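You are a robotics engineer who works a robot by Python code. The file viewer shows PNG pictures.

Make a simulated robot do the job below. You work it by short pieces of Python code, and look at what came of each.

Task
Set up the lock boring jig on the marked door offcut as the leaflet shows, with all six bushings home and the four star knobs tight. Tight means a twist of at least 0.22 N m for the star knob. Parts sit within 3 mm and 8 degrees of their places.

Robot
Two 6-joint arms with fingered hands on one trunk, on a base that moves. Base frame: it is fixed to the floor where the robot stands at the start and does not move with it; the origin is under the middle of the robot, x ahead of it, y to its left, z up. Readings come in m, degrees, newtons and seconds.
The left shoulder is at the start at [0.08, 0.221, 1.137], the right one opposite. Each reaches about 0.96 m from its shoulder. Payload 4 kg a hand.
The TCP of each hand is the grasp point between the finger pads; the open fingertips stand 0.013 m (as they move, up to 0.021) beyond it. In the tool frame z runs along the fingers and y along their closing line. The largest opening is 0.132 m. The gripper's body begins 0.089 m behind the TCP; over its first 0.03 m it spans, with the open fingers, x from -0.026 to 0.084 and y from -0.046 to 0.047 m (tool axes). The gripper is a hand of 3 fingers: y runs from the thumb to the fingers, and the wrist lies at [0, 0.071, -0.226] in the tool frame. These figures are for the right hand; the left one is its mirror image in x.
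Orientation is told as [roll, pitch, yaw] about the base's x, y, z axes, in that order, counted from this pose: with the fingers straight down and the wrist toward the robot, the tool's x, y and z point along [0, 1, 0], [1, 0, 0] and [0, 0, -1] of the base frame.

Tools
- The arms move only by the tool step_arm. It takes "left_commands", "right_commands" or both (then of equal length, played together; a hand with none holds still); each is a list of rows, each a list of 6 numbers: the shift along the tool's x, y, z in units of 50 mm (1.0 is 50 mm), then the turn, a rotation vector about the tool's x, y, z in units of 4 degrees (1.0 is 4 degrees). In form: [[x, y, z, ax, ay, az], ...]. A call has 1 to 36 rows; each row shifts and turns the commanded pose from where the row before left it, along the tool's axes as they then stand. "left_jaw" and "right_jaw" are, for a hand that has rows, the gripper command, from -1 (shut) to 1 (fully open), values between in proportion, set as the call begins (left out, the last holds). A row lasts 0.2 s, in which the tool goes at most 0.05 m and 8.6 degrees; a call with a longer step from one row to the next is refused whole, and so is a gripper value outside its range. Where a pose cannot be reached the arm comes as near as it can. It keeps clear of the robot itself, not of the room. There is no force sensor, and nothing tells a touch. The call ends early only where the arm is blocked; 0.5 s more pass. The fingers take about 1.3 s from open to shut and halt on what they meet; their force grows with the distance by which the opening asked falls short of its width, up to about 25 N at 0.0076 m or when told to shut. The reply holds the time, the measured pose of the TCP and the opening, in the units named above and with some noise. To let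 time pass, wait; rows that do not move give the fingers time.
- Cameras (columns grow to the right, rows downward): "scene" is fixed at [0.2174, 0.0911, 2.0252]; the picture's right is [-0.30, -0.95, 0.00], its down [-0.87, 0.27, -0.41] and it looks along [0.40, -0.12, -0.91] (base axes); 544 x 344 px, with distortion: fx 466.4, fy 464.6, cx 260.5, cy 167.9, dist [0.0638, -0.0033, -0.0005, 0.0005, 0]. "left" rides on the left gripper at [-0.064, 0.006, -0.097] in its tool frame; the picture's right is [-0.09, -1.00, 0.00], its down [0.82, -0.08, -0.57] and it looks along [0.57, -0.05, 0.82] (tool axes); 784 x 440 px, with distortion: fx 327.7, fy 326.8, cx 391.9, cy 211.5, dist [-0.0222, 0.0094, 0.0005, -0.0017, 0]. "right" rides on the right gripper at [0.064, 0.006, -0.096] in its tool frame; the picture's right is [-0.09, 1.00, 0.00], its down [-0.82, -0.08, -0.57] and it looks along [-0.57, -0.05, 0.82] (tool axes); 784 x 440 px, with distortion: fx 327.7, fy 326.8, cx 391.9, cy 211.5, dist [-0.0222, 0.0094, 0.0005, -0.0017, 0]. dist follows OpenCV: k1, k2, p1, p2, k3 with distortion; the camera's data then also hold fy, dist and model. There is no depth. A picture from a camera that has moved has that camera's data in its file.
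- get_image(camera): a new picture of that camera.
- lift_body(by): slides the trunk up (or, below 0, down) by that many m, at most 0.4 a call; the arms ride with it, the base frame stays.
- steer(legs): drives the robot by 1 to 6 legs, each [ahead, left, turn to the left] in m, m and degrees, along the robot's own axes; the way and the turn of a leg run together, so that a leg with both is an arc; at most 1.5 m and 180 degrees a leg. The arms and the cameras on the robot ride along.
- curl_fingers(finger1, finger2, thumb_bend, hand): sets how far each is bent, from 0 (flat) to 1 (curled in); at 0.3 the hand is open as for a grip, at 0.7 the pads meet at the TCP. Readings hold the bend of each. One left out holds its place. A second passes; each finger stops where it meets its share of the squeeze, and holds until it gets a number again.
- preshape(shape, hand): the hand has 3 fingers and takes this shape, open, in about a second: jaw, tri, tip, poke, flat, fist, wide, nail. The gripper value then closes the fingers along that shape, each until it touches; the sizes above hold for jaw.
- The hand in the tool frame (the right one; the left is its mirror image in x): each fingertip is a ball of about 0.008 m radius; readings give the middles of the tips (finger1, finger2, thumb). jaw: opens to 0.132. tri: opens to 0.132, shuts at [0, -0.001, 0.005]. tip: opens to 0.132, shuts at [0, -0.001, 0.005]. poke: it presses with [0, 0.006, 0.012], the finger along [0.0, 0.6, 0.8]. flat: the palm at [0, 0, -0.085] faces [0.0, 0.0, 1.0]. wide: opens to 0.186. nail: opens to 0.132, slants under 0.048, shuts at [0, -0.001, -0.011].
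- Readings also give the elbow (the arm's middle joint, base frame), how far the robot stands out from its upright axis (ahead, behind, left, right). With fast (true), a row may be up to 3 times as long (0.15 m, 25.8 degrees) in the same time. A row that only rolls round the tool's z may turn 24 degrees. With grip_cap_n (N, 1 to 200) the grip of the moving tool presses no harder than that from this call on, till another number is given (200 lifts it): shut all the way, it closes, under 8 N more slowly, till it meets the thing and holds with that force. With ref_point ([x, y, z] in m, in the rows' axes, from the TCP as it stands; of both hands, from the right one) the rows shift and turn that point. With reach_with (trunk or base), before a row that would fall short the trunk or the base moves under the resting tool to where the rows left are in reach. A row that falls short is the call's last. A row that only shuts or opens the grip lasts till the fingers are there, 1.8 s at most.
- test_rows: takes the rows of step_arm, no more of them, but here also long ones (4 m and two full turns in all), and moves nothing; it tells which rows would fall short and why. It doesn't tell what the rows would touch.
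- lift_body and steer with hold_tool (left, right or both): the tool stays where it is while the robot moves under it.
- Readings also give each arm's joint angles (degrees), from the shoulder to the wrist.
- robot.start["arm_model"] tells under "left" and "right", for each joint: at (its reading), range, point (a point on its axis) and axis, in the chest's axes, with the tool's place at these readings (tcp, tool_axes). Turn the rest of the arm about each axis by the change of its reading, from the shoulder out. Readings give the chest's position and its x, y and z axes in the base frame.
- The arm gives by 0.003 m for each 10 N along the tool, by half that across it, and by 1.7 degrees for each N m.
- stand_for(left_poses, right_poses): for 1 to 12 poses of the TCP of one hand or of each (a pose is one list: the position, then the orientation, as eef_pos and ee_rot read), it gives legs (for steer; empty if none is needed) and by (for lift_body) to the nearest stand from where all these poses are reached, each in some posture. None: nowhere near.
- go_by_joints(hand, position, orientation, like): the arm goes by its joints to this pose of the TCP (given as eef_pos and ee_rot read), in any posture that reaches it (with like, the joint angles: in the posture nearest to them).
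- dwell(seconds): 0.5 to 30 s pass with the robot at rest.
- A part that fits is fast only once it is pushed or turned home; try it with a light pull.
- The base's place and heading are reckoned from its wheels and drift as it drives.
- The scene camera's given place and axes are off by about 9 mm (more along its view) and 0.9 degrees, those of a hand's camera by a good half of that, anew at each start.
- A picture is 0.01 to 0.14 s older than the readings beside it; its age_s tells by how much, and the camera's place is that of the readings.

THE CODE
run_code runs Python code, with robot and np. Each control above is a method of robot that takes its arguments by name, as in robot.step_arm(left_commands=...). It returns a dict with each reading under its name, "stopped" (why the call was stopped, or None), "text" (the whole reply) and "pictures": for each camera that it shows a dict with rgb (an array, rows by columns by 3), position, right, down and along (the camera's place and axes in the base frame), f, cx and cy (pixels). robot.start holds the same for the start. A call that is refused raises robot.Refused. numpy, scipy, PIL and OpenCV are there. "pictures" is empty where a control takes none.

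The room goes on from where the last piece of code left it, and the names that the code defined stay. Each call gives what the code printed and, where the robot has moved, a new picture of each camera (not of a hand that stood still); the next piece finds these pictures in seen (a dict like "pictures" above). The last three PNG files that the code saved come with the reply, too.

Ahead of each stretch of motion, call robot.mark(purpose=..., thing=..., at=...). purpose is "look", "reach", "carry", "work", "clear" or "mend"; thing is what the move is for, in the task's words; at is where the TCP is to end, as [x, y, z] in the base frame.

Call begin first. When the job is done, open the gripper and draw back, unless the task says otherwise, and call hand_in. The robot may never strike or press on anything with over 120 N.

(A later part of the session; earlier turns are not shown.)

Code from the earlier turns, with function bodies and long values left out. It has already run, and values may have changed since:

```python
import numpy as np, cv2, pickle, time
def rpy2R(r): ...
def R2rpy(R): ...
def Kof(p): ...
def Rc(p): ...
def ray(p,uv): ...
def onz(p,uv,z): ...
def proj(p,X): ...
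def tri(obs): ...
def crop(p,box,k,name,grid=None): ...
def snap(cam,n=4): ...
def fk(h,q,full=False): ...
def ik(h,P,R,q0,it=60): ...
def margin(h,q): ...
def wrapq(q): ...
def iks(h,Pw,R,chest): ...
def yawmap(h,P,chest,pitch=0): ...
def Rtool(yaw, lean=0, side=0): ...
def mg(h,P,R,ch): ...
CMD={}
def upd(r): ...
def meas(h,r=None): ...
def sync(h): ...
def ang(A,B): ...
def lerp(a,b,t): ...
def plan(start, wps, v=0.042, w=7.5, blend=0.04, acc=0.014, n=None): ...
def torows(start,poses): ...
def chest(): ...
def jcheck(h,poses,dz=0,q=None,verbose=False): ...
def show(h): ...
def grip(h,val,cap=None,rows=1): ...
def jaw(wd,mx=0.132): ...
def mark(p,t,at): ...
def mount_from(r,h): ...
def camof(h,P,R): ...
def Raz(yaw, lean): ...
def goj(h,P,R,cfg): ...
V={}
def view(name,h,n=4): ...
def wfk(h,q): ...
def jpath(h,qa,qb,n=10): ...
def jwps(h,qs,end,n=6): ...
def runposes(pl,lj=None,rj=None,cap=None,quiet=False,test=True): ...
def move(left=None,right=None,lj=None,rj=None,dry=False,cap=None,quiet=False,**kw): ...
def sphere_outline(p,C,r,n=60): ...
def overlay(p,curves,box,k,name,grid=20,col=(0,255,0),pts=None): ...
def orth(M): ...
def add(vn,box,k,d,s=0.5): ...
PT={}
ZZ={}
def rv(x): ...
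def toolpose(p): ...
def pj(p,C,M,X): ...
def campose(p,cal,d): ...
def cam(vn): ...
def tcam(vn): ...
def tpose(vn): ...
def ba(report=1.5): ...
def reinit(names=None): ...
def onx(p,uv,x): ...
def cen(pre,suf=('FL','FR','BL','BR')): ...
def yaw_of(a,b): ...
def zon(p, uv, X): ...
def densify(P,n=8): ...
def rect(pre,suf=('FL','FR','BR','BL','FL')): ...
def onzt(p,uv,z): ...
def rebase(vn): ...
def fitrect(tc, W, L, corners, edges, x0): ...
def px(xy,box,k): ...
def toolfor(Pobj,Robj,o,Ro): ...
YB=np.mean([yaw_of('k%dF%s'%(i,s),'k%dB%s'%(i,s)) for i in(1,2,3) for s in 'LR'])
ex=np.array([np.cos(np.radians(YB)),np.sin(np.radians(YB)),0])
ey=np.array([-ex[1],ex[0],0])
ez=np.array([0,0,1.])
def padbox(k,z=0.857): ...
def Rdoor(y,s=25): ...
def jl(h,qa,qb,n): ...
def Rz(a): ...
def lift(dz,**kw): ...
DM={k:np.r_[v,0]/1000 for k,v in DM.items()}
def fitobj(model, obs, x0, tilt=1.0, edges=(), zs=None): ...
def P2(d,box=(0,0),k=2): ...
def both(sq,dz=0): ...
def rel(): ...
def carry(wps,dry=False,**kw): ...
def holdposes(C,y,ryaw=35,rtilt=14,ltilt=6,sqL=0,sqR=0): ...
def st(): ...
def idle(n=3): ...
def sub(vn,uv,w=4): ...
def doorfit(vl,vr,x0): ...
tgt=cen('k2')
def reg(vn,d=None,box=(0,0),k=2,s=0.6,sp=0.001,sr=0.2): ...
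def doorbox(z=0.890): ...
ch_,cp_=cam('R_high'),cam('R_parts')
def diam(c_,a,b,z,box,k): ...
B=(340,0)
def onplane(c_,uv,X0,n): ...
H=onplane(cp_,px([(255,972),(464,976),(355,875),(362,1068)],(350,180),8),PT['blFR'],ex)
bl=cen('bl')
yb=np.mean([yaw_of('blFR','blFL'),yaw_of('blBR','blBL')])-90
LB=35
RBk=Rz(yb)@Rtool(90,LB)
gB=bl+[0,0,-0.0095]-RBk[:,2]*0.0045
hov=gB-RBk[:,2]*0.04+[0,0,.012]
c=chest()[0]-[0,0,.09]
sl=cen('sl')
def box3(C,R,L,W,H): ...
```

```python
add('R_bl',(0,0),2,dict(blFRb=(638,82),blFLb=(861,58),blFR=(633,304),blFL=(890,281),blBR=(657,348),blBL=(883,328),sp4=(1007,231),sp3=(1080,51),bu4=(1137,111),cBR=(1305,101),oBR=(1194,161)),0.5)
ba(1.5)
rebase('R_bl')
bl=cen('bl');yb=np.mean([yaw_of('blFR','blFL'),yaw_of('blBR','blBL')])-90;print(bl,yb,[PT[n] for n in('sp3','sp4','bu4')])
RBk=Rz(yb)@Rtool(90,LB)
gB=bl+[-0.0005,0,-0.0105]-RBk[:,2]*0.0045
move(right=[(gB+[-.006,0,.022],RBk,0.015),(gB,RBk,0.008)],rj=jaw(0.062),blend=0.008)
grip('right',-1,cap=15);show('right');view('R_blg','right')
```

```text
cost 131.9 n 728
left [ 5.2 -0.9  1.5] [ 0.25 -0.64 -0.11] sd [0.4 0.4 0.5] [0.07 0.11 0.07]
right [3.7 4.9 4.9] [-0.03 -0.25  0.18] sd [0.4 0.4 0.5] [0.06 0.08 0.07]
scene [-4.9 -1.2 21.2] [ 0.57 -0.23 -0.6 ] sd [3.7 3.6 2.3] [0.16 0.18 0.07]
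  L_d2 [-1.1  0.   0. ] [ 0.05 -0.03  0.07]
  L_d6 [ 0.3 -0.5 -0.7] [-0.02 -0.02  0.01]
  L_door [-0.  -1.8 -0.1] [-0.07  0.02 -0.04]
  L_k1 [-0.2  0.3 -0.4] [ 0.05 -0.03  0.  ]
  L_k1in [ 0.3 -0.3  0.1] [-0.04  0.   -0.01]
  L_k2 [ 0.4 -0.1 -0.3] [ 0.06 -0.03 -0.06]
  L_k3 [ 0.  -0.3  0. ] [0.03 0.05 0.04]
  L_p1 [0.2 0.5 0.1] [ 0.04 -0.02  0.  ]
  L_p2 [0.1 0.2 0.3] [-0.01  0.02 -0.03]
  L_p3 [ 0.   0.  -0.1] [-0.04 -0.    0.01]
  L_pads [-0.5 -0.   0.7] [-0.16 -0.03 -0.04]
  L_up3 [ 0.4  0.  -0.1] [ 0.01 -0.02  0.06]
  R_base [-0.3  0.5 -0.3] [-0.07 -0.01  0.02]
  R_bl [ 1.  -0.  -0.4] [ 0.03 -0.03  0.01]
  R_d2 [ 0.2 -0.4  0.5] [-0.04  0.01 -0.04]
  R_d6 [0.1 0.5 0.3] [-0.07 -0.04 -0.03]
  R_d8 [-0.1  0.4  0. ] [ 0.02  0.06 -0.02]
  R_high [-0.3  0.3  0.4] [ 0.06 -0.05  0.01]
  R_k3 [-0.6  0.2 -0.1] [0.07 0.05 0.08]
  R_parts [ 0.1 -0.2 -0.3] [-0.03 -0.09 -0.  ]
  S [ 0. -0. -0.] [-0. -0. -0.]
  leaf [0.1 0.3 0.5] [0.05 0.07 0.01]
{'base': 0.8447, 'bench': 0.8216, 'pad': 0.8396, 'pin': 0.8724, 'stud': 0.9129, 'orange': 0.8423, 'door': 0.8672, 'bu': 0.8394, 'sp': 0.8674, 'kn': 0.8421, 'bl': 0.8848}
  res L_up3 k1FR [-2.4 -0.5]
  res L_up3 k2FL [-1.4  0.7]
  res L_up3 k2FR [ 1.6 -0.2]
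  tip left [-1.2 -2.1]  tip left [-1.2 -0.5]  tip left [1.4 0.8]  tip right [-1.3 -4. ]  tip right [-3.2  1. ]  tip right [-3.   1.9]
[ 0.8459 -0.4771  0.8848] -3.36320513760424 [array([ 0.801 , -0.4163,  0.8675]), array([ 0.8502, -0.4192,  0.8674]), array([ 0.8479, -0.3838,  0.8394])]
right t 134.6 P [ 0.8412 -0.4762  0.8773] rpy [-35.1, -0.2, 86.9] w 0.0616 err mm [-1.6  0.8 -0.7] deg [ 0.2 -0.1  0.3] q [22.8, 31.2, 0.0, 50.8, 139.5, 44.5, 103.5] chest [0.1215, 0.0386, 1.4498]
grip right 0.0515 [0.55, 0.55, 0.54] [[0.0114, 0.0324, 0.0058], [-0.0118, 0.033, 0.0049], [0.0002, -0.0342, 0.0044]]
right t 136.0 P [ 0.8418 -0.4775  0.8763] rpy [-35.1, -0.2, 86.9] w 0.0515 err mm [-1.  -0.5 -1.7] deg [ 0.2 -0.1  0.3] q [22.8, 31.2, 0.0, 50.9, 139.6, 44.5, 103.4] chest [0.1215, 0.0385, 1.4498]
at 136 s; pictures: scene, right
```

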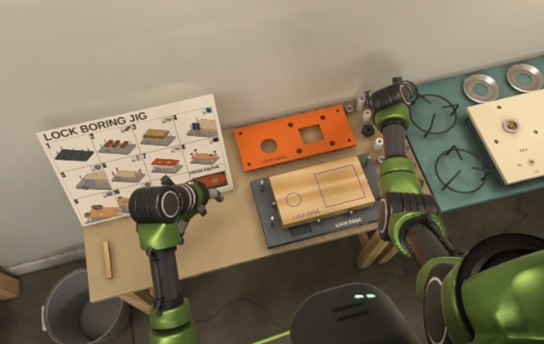

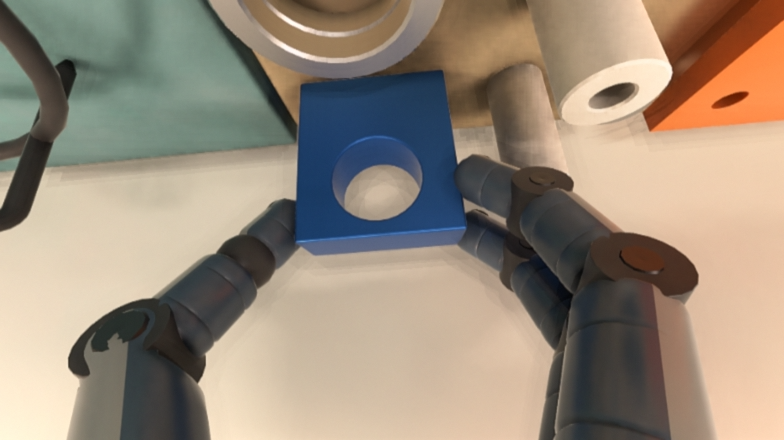

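```python
oB=RBk.T@(bl-CMD['right'][0])
sl=cen('sl');ysl=np.mean([yaw_of('slFR','slFL'),yaw_of('slBR','slBL')])-90;print(sl,ysl)
RS=Rz(YB)@Rtool(90,LB)
Pt=sl*[1,1,0]+[0,0,0.921]-0.005*ex-RS@oB
P0=CMD['right'][0]
mark('carry','blue edge block',sl*[1,1,0]+[0,0,.886])
move(right=[(P0+[-.003,0,.03],RBk,0.015),(P0+[-.03,0,.112],RBk),(np.array([Pt[0],Pt[1]-.02,.988]),RS),(Pt+[0,0,.03],RS),(Pt,RS,0.015)],blend=0.035)
view('R_sl','right')
overlay(cam('R_sl'),[rect('sl'),rect('b'),*doorbox(.8905)]+[PT[n] for n in PT if n[:3]=='pin' or n[:2] in('st','sb')],(0,0,784,440),2,'a.png',20)
crop(V['R_sl'],(260,0,520,280),5,'b.png',10)
```

```text
[ 0.5325 -0.1113  0.8447] -3.5926886696953915
right t 140.4 P [ 0.5232 -0.1129  0.9154] rpy [-35.0, 0.0, 86.6] w 0.0513 err mm [-1.2 -2.1  1.2] deg [-0. -0. -0.] q [-36.4, -20.5, 0.0, 119.1, 128.2, 99.7, 134.1] chest [0.1195, 0.0404, 1.4509]
at 140 s; pictures: scene, right, a.png, b.png
```

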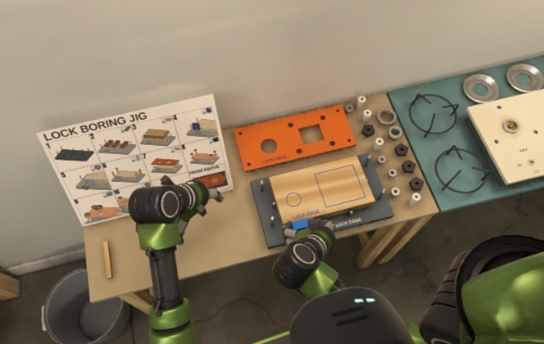

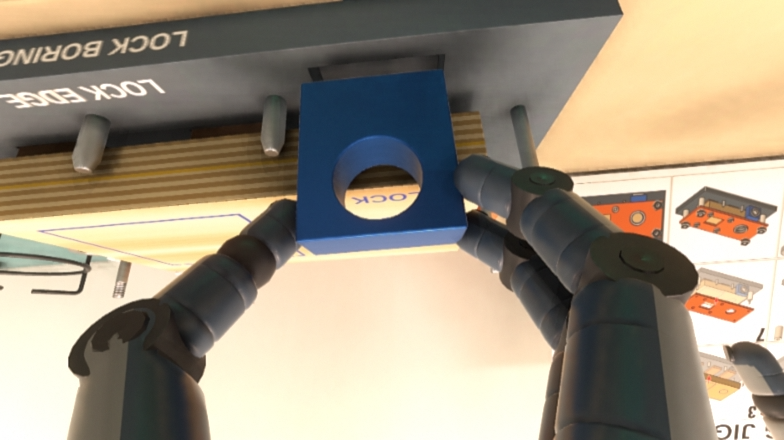

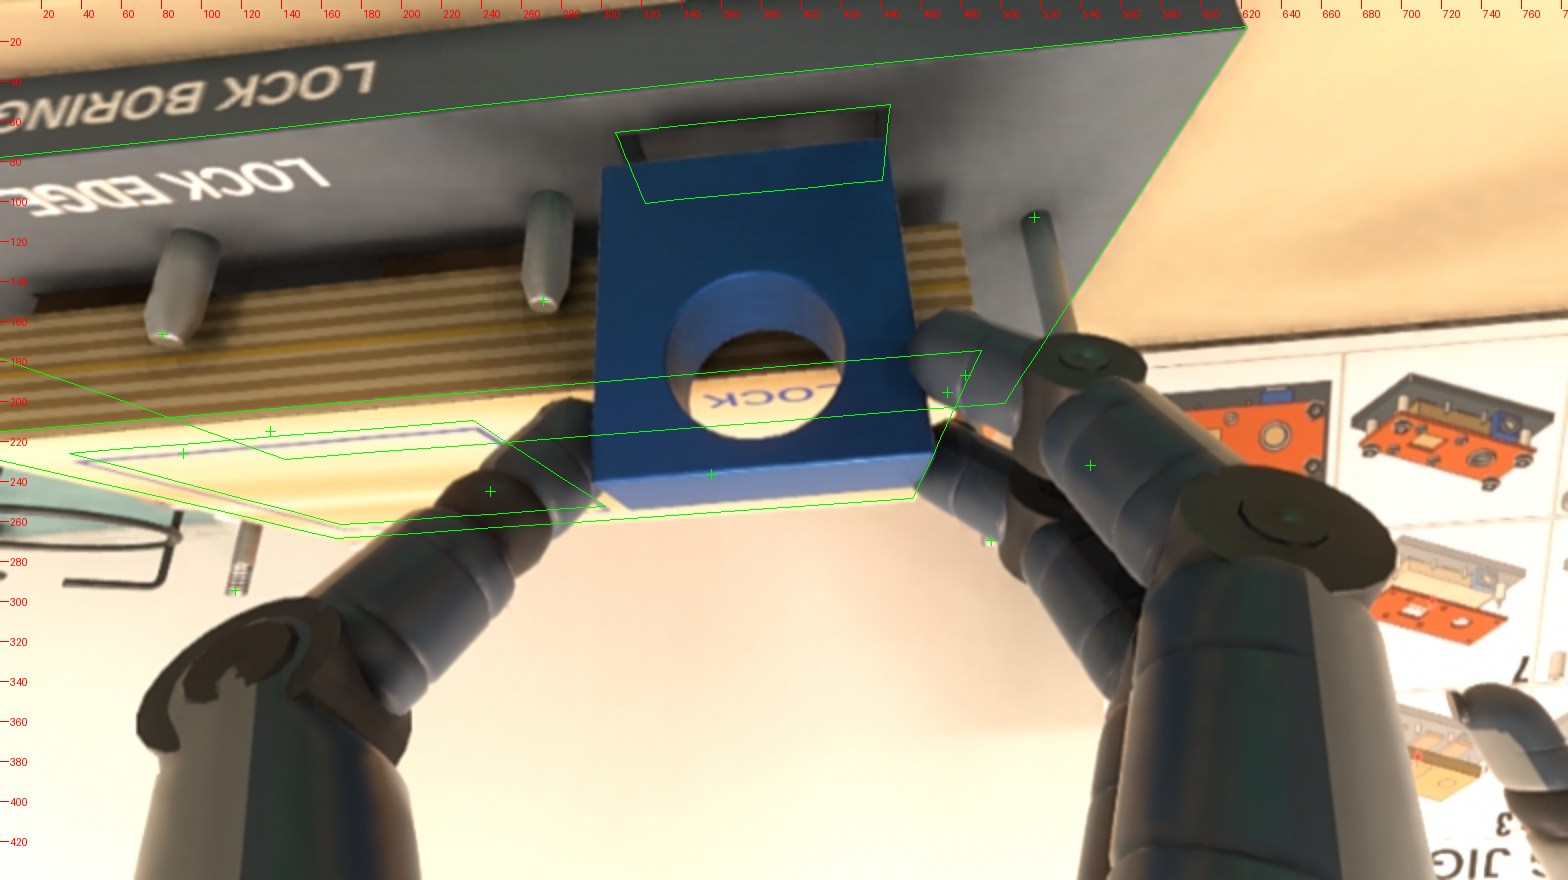

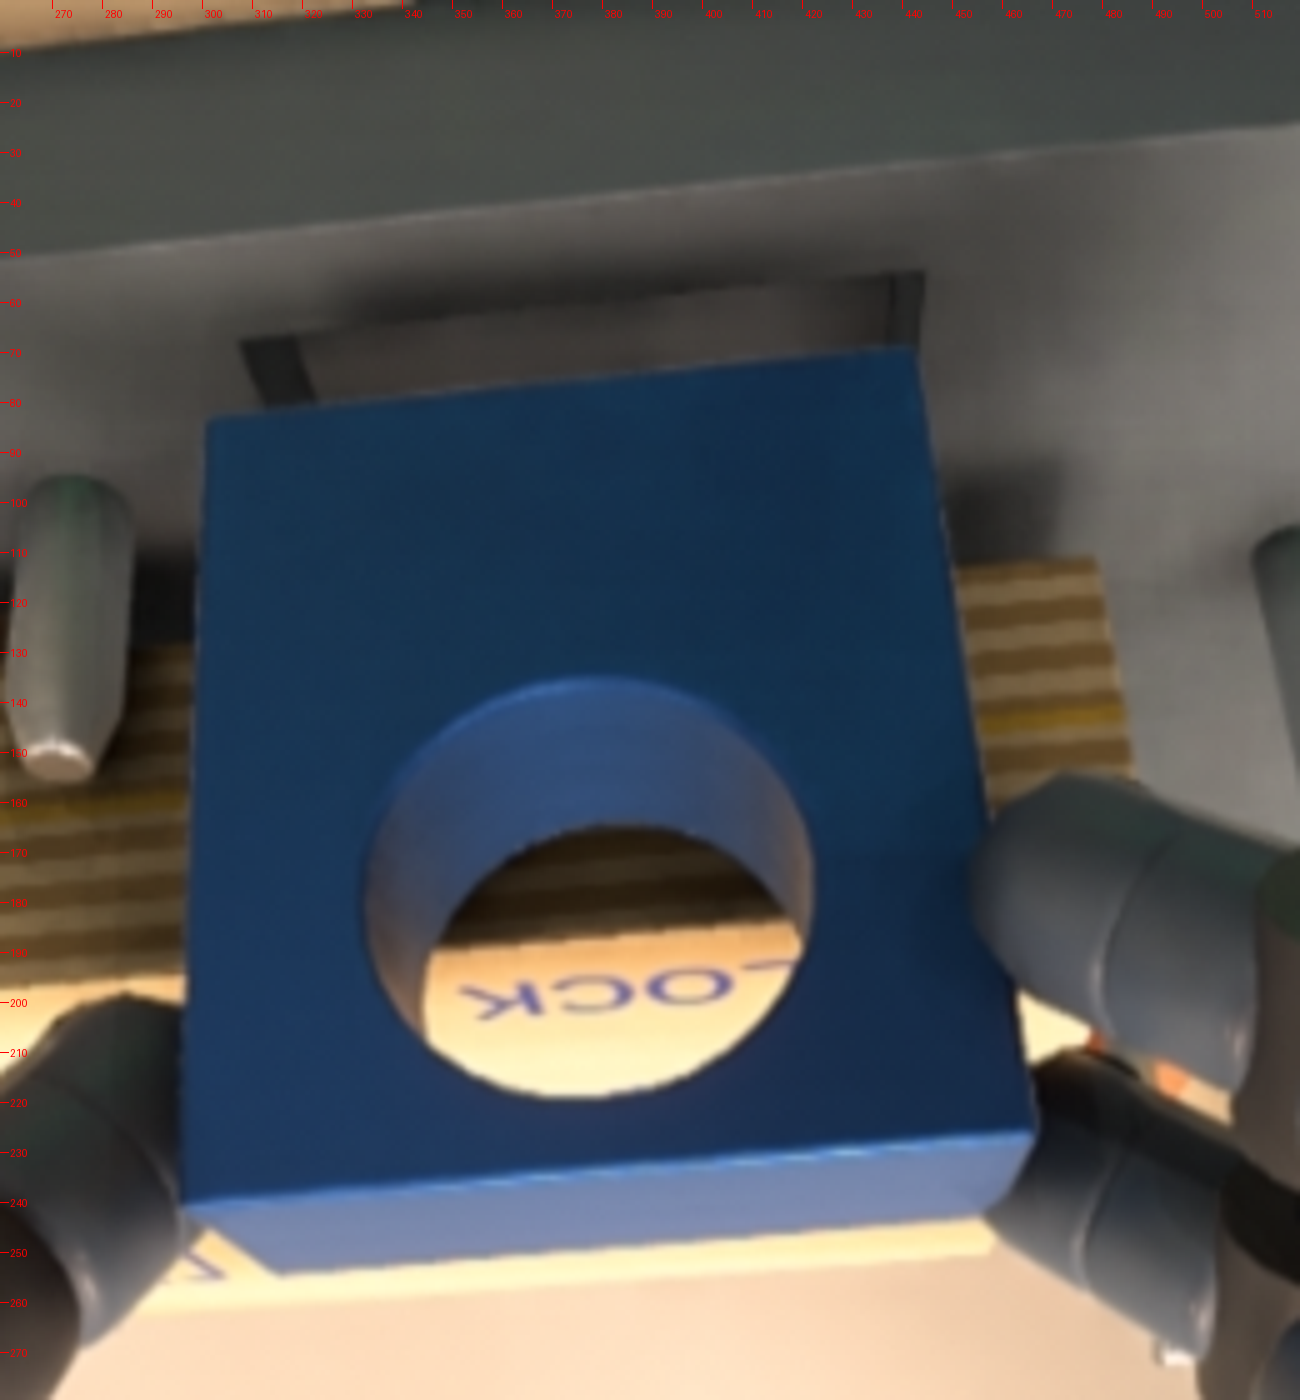

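```python
B=(260,0)
add('R_sl',B,5,dict(slFR=(238,341),slFL=(926,268),pinFL=(57,762),stBL=(1176,1357)),0.5)
reg('R_sl',dict(bFL=(1246,27),pinFR=(166,340),stBR=(236,592),sbFL=(1036,219)))
BW,BT,BH=np.mean([np.linalg.norm(PT[a]-PT[b]) for a,b in(('blFL','blFR'),('blBL','blBR'))]),np.mean([np.linalg.norm(PT[a]-PT[b]) for a,b in(('blFL','blBL'),('blFR','blBR'))]),ZZ['bl']-ZZ['bench'];print(BW,BT,BH)
BM={'FL':(-1,1,0),'FR':(-1,-1,0),'BL':(1,1,0),'BR':(1,-1,0),'FLb':(-1,1,-1),'FRb':(-1,-1,-1)};BM={k:np.array(v)*[BT/2,BW/2,BH] for k,v in BM.items()}
ob=P2(dict(FRb=(206,419),FLb=(917,345),FR=(177,1208),FL=(1040,1133),BR=(275,1277),BL=(985,1217)),B,5)
Db=fitobj(BM,[(cam('R_sl'),ob)],np.r_[sl[0]-.005,sl[1],.921,0,0,np.radians(YB)],1.5)
print('bottom rel slot',((Db[0]+Db[1]@[0,0,-BH]-sl)@np.array([ex,ey,ez]).T*1000).round(1))
P,R=tpose('R_sl');print([(Db[1].T@(P+R@t-Db[0])*1000).round(1) for t in V['R_sl']['tips']])
X=onplane(cam('R_sl'),px([(1098,556),(600,945)],B,5),tgt-0.069*ex,ex);print('door front edges',X)
```

```text
reg R_sl [-0.3  0.1 -0.6] [ 0.08  0.   -0.14] {'stBL': [1.2, -0.3], 'pinFR': [-1.1, -0.4]}
0.05522795527848721 0.021023267266023465 0.06321577800634637
obj [ 0.5265 -0.1117  0.9209] [-0.7   0.46 -4.42] max res 3.6
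bottom rel slot [-6.5 -1.5 13. ]
[array([ -9.6,  31.6, -17.8]), array([ 8.8, 32.3, -3.6]), array([ -1.3, -35. , -10.1])]
door front edges [[ 0.5489 -0.0668  0.8561]
 [ 0.546  -0.1151  0.8916]]
at 140 s; pictures: none, as the robot has not moved
```

```python
rebase('R_sl');P,R=CMD['right']
oB=R.T@(Db[0]-P);RoB=R.T@Db[1]
Rtg=Rz(-3.7)
def blk(zb): return toolfor(sl*[1,1,0]+[0,0,zb+BH],Rtg,oB,RoB)
move(right=[(*blk(0.850),0.004),(*blk(0.8375),0.004)],blend=0.001)
view('R_sl2','right')
crop(V['R_sl2'],(260,0,520,280),5,'b.png',10)
```

```text
right t 141.9 P [ 0.5303 -0.1104  0.8998] rpy [-35.8, -0.6, 87.2] w 0.0516 err mm [1.  1.5 6. ] deg [-0.2 -0.4  0. ] q [-35.6, -20.2, 0.0, 116.2, 128.5, 96.2, 136.1] chest [0.1169, 0.0392, 1.4501]
at 142 s; pictures: scene, right, b.png
```

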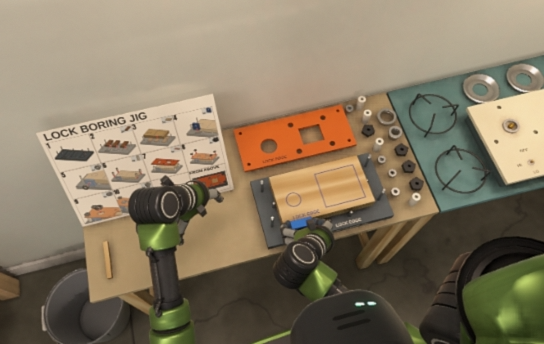

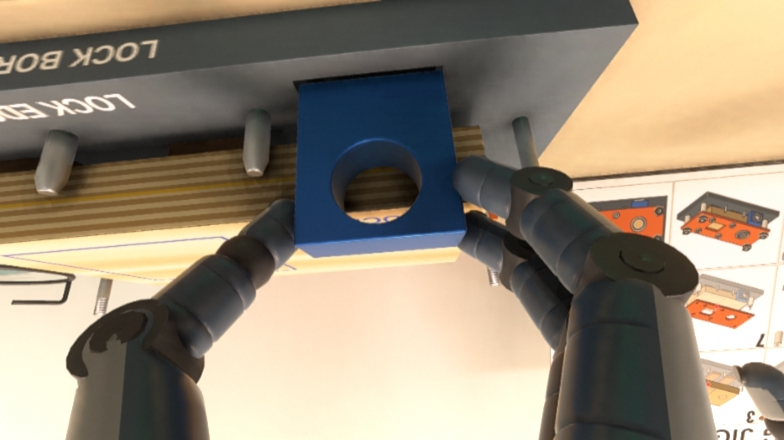

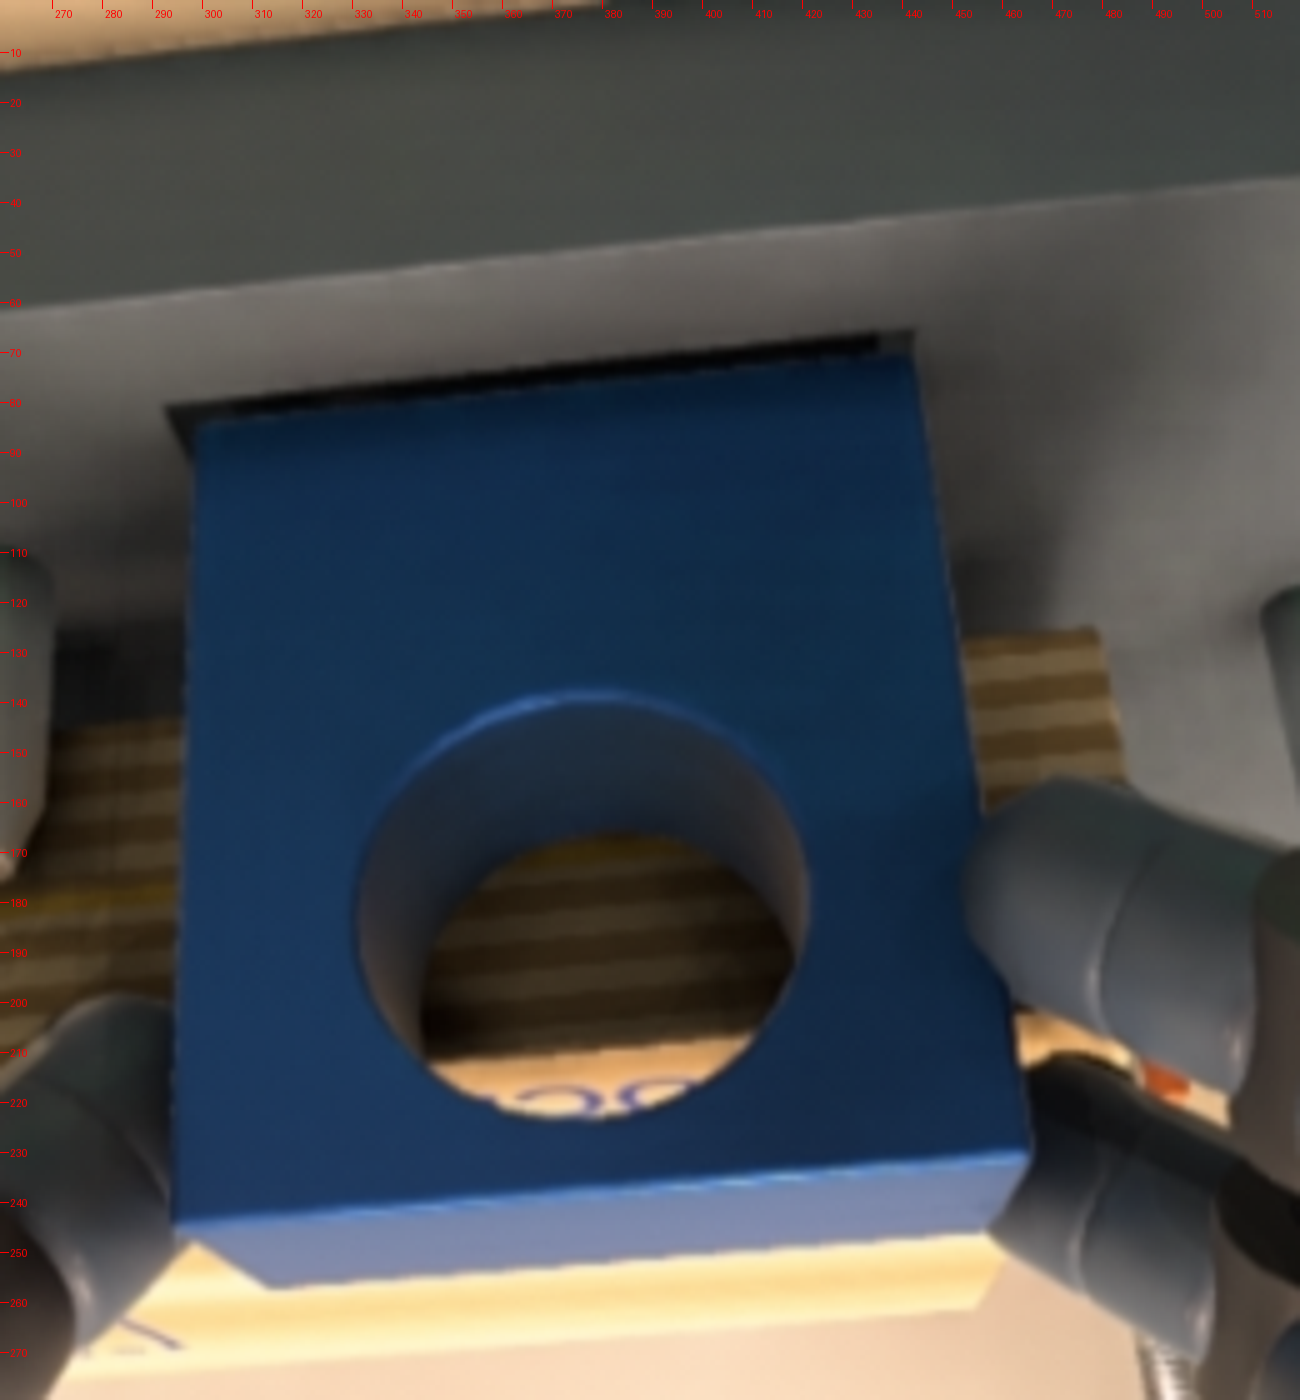

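```python
add('R_sl2',B,5,dict(slFR=(163,405),slFL=(916,329)),0.4)
reg('R_sl2',dict(bFL=(638,23.5),pinFR=(48,193),pinFL=(253,174.5)),k=1,s=1)
cs=cam('R_sl2')
X=onz(cs,px([(198,424),(913,353)],B,5),ZZ['base']);print(((X[0]-PT['slFR'])@np.array([ex,ey]).T*1000).round(1),((X[1]-PT['slFL'])@np.array([ex,ey]).T*1000).round(1))
```

```text
reg R_sl2 [-0.6 -0.   0.9] [ 0.04  0.02 -0.16] {'pinFR': [-1.5, -0.6], 'pinFL': [2.1, -2.0]}
[2.3 1.9] [2.5 0. ]
at 142 s; pictures: none, as the robot has not moved
```

```python
P0,Rr=CMD['right']
mark('mend','blue edge block',P0)
move(right=[(P0+[0,0,.008],Rr,0.005),(P0+[0,0,.0085]-0.0014*ex-0.001*ey,Rr,0.002)],blend=0.001)
view('R_sl3','right')
crop(V['R_sl3'],(260,30,520,130),6,'b.png',10)
```

```text
right t 143.2 P [ 0.5279 -0.1119  0.9033] rpy [-35.3, -0.5, 87.3] w 0.0516 err mm [0.1 0.9 1. ] deg [-0.3  0.1  0.2] q [-35.7, -20.5, 0.0, 117.2, 128.6, 96.9, 135.4] chest [0.119, 0.0388, 1.4504]
at 143 s; pictures: scene, b.png
```

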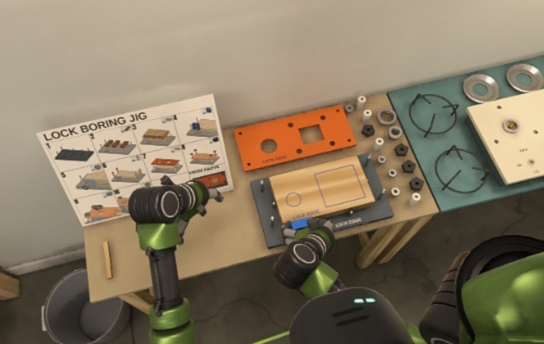

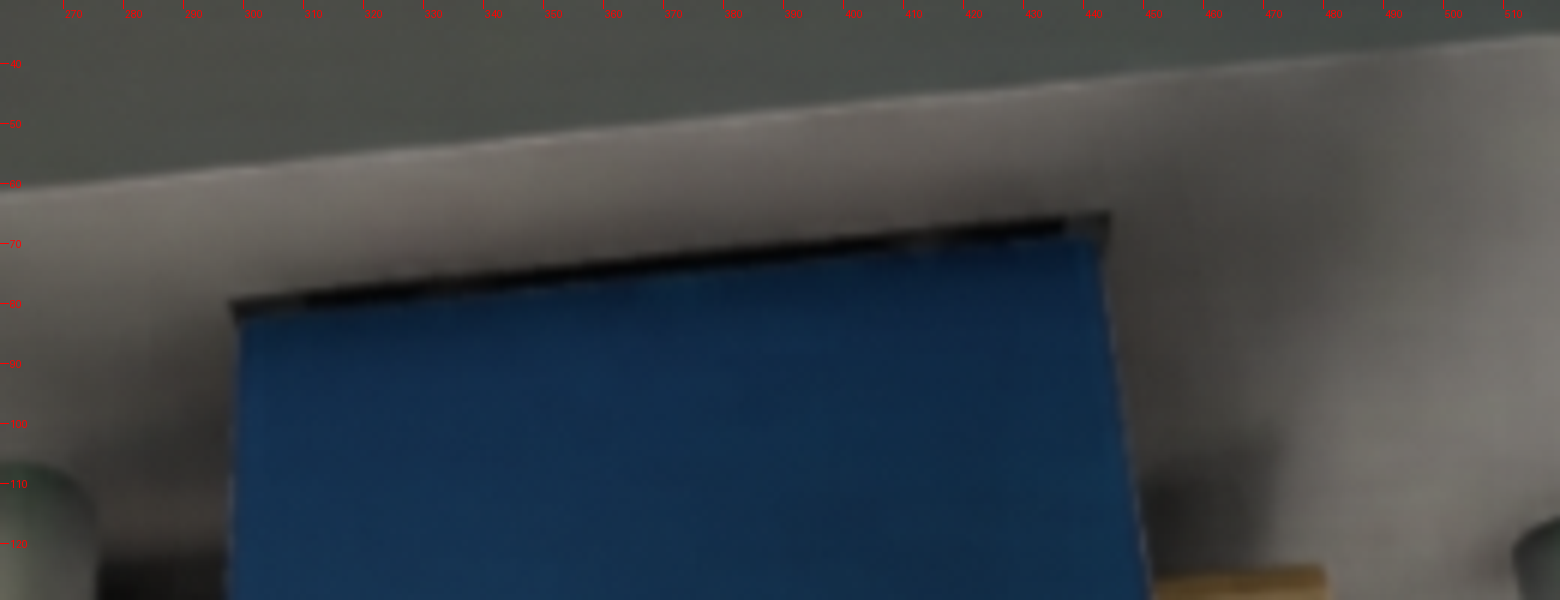

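```python
crop(V['R_sl3'],(260,0,520,280),5,'b.png',10)
add('R_sl3',(260,30),6,dict(slFR=(228,302),slFL=(1113,210)),0.4)
reg('R_sl3')
cs=cam('R_sl3')
for dz in(0,.001,.002,.003):
    X=onz(cs,px([(241,321),(1098,237)],(260,30),6),ZZ['base']+dz);print(dz,((X[0]-PT['slFR'])@np.array([ex,ey]).T*1000).round(1),((X[1]-PT['slFL'])@np.array([ex,ey]).T*1000).round(1),np.linalg.norm(X[0]-X[1]))
X=onz(cam('R_sl2'),px([(198,424),(913,353)],B,5),ZZ['base']);print(np.linalg.norm(X[0]-X[1]))
print(tpose('R_sl2')[0],tpose('R_sl3')[0])
overlay(cam('R_sl3'),[rect('sl'),rect('b'),*doorbox(.8905)]+[PT[n] for n in PT if n[:3]=='pin' or n[:2] in('st','sb')],(0,0,784,440),2,'a.png',20)
```

```text
reg R_sl3 [ 0.9 -0.4 -0.5] [ 0.09 -0.04 -0.09] {}
0 [2.1 0.1] [ 2.1 -0.8] 0.056416474540112865
0.001 [1.  0.5] [ 1. -1.] 0.05581124802981149
0.002 [-0.1  0.9] [-0.1 -1.2] 0.055206021519510096
0.003 [-1.2  1.3] [-1.3 -1.4] 0.05460079500920871
0.055384707071799856
[ 0.5303 -0.1106  0.9005] [ 0.5285 -0.1117  0.9027]
at 143 s; pictures: b.png, a.png
```

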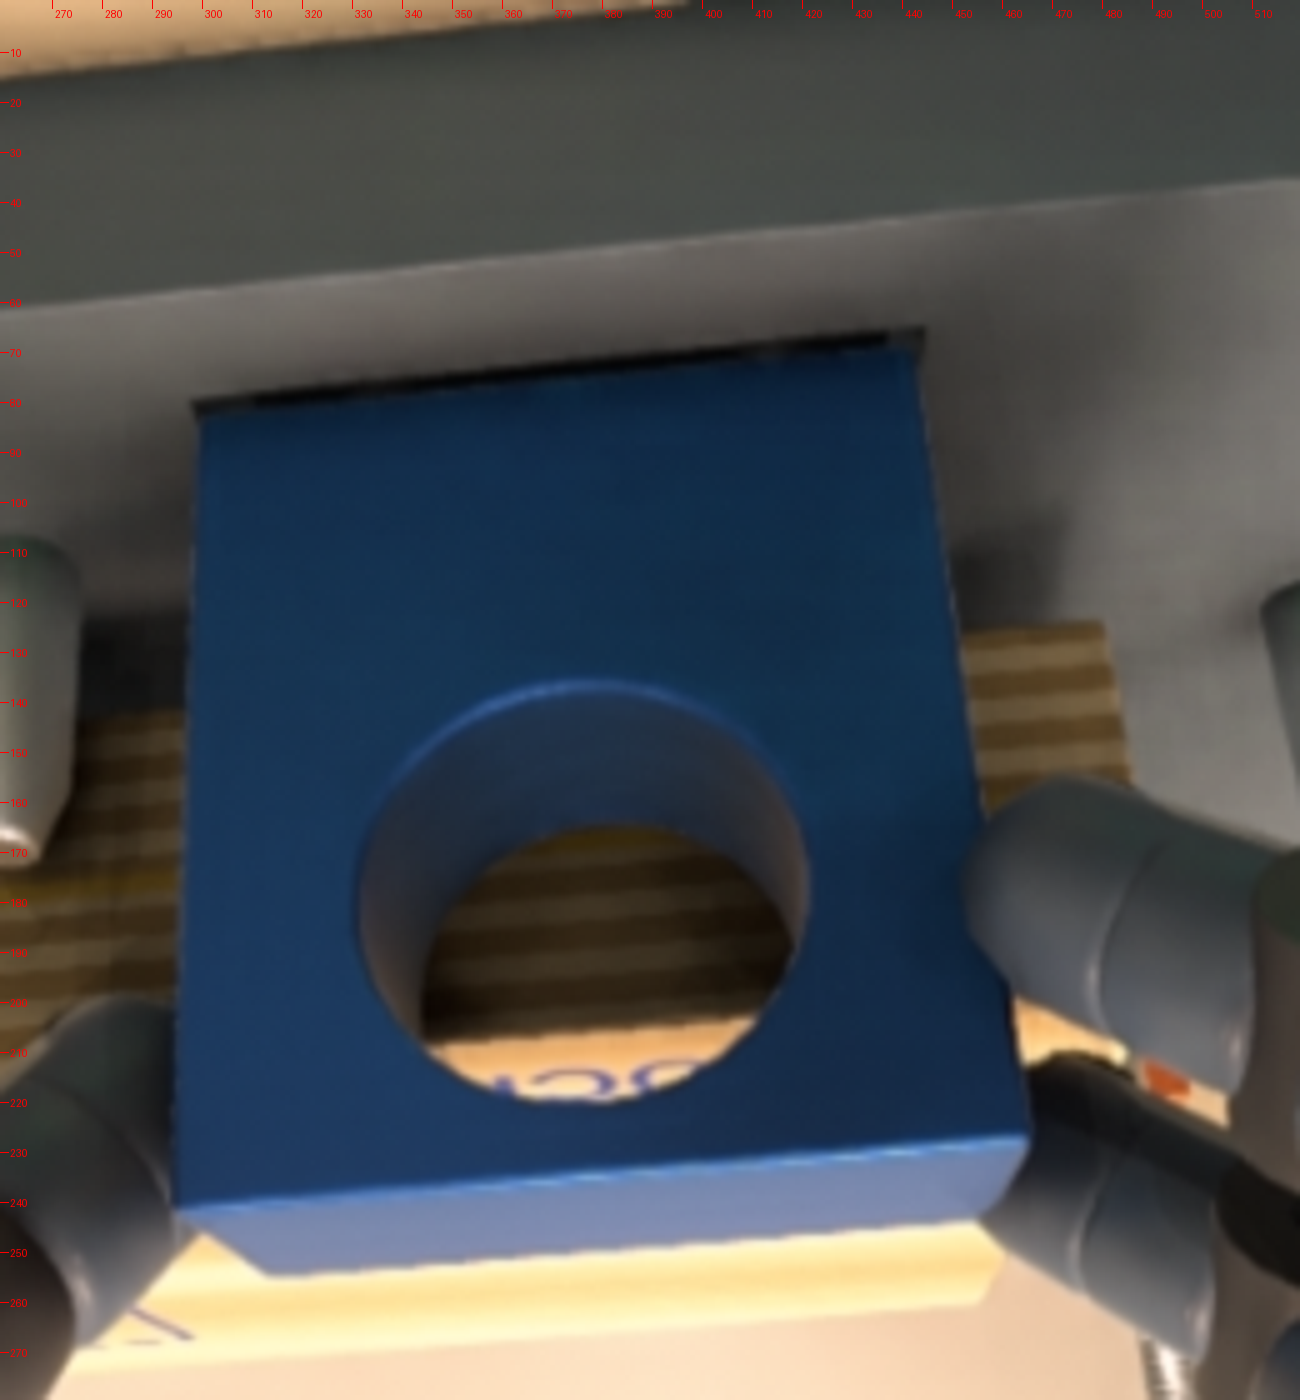

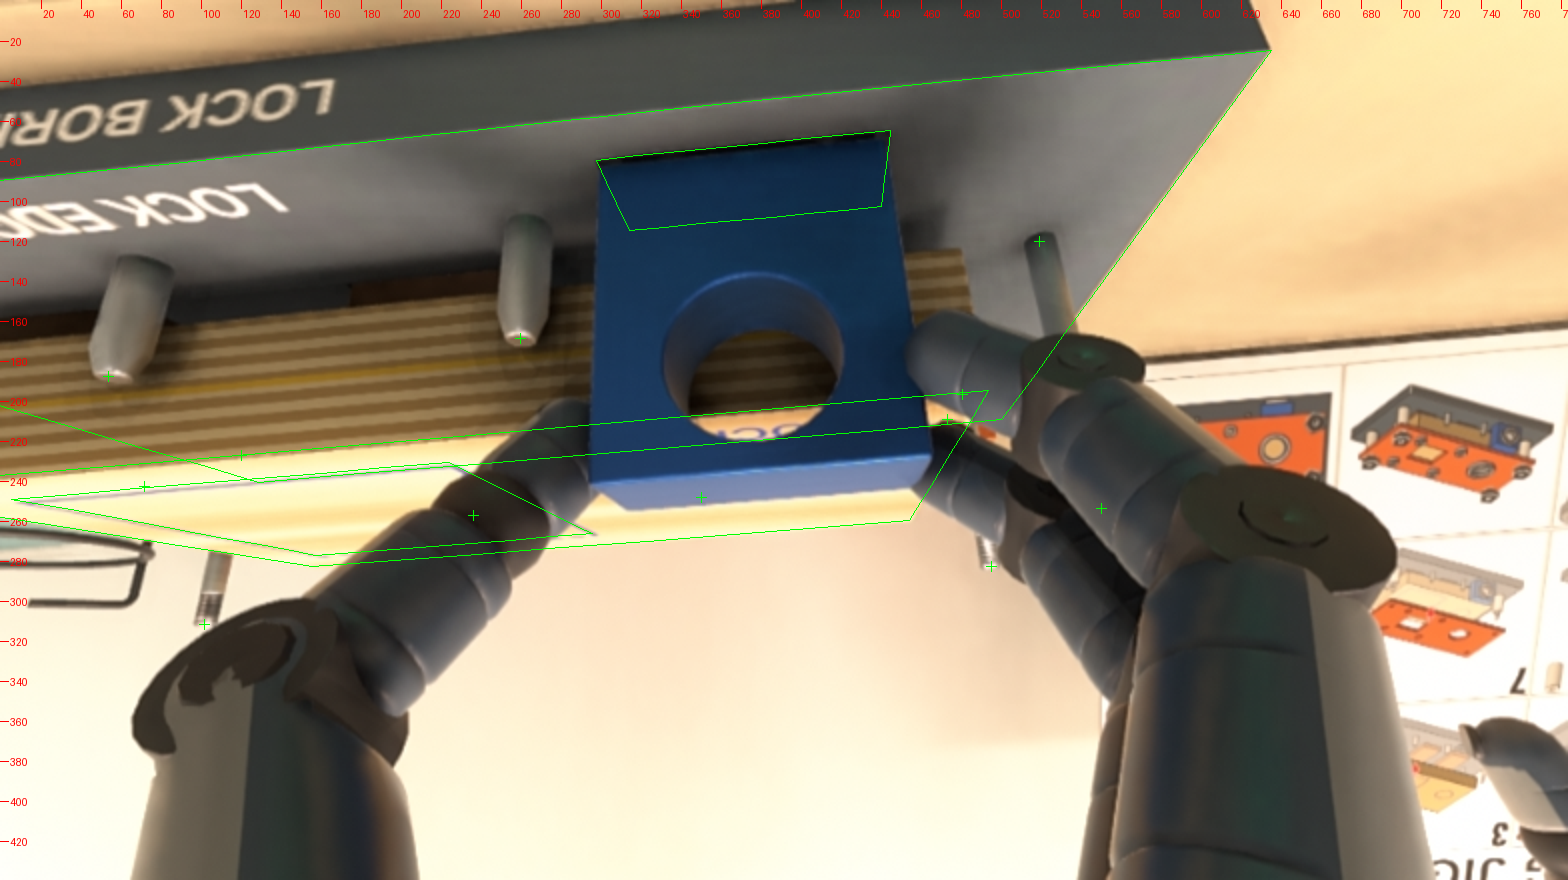

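```python
import inspect
show('right'); print(CMD['right'])
```

```text
right t 143.2 P [ 0.5279 -0.1119  0.9033] rpy [-35.3, -0.5, 87.3] w 0.0516 err mm [0.1 0.9 1. ] deg [-0.3  0.1  0.2] q [-35.7, -20.5, 0.0, 117.2, 128.6, 96.9, 135.4] chest [0.119, 0.0388, 1.4504]
(array([ 0.5278, -0.1128,  0.9023]), array([[-0.8138,  0.0498,  0.579 ],
       [ 0.0483,  0.9987, -0.018 ],
       [-0.5791,  0.0133, -0.8151]]))
at 143 s; pictures: none, as the robot has not moved
```

```python
print(list(V.keys()))
p=view('r_b0','right')
from PIL import Image
Image.fromarray(p['rgb']).resize((1568,880),Image.LANCZOS).save('a.png')
```

```text
['leaf', 'R_base', 'L_pads', 'S', 'L_p3', 'R_parts', 'L_g3', 'L_up3', 'L_k2', 'R_k2', 'L_k2in', 'L_p2', 'R_after1', 'L_g2', 'L_k3', 'R_k3', 'L_k3in', 'R_k3in', 'L_p1', 'R_after2', 'L_g1', 'L_k1', 'L_k1in', 'R_k1in', 'L_k1in2', 'R_k1in2', 'R_after3', 'L_door', 'L_gd', 'L_gd2', 'L_gd3', 'R_high', 'L_high', 'L_mid', 'L_dh', 'R_dh', 'L_d1', 'R_d1', 'L_d2', 'R_d2', 'S2', 'L_dh2', 'R_dh2', 'L_d3', 'R_d3', 'L_d4', 'R_d4', 'L_d5', 'R_d5', 'L_d6', 'R_d6', 'L_d7', 'R_d7', 'L_d8', 'R_d8', 'R_bl', 'R_blg', 'R_sl', 'R_sl2', 'R_sl3']
at 143 s; pictures: a.png
```

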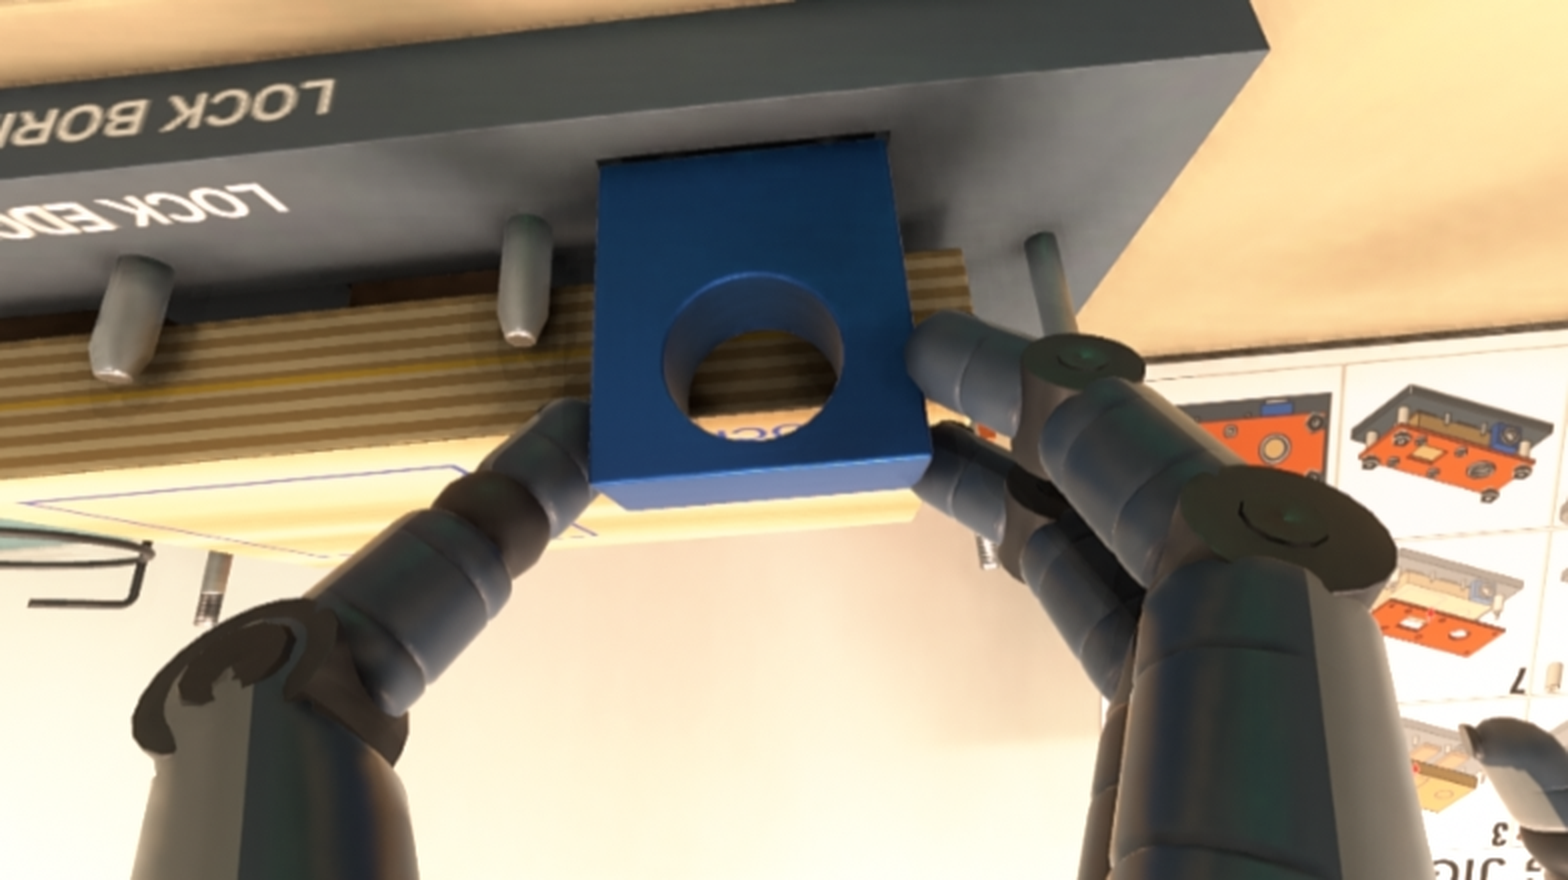

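```python
P,R=CMD['right']
P1=P+0.0007*ex; P2_=P1-[0,0,0.009]
mark('carry','edge block',P2_)
move(right=[(P1-[0,0,0.0005],R,0.004),(P2_,R,0.004)],blend=0.0005)
p=view('r_b1','right')
crop(p,(260,40,500,280),4,'a.png',20)
st()
```

```text
right t 144.0 P [ 0.5282 -0.111   0.8953] rpy [-35.5, -0.6, 87.3] w 0.0516 err mm [-0.3  1.9  2. ] deg [-0.2 -0.1  0.2] q [-35.5, -20.4, 0.0, 115.9, 128.7, 95.9, 136.2] chest [0.1189, 0.0389, 1.4505]
t 144.0 Lf [0.0683 0.0679] Rth -0.0342 Rf [0.0324 0.033 ] errL [1.1 2.  1.1] errR [-0.3  1.9  2. ]
at 144 s; pictures: scene, right, a.png
```

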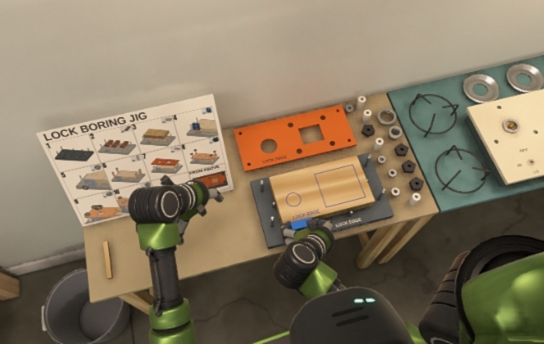

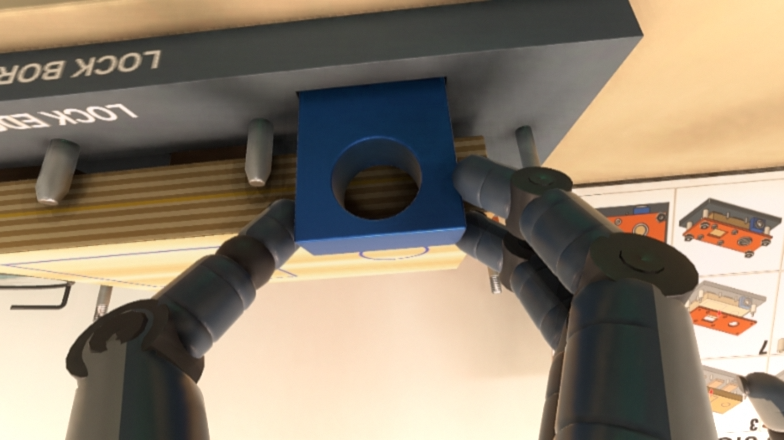

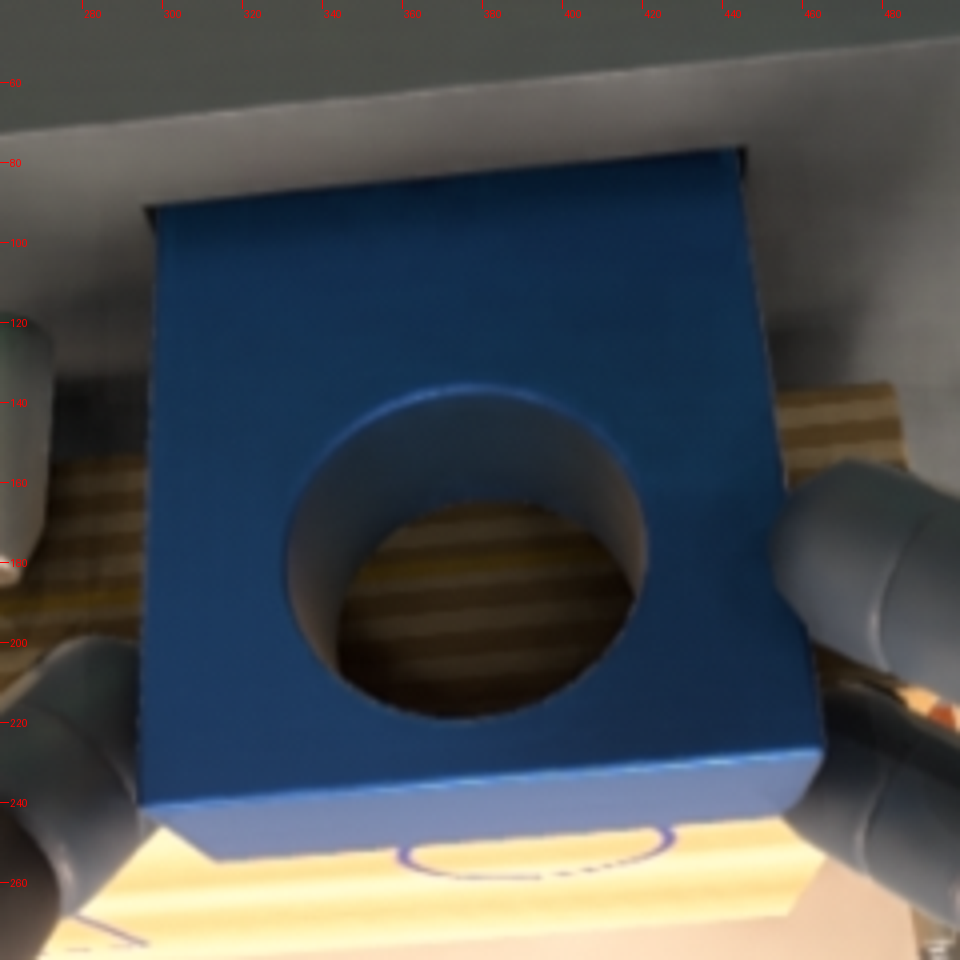

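```python
mark('clear','edge block',CMD['right'][0])
grip('right',jaw(0.072),rows=2)
p=view('r_b2','right')
crop(p,(260,40,500,280),4,'a.png',20)
st()
```

```text
grip right 0.0714 [0.48, 0.48, 0.48] [[0.0115, 0.0433, 0.0051], [-0.012, 0.045, 0.0052], [-0.0005, -0.0459, 0.004]]
t 146.0 Lf [0.0683 0.0679] Rth -0.0459 Rf [0.0433 0.045 ] errL [1.1 2.2 0.9] errR [1.5 2.1 0.6]
at 146 s; pictures: scene, right, a.png
```

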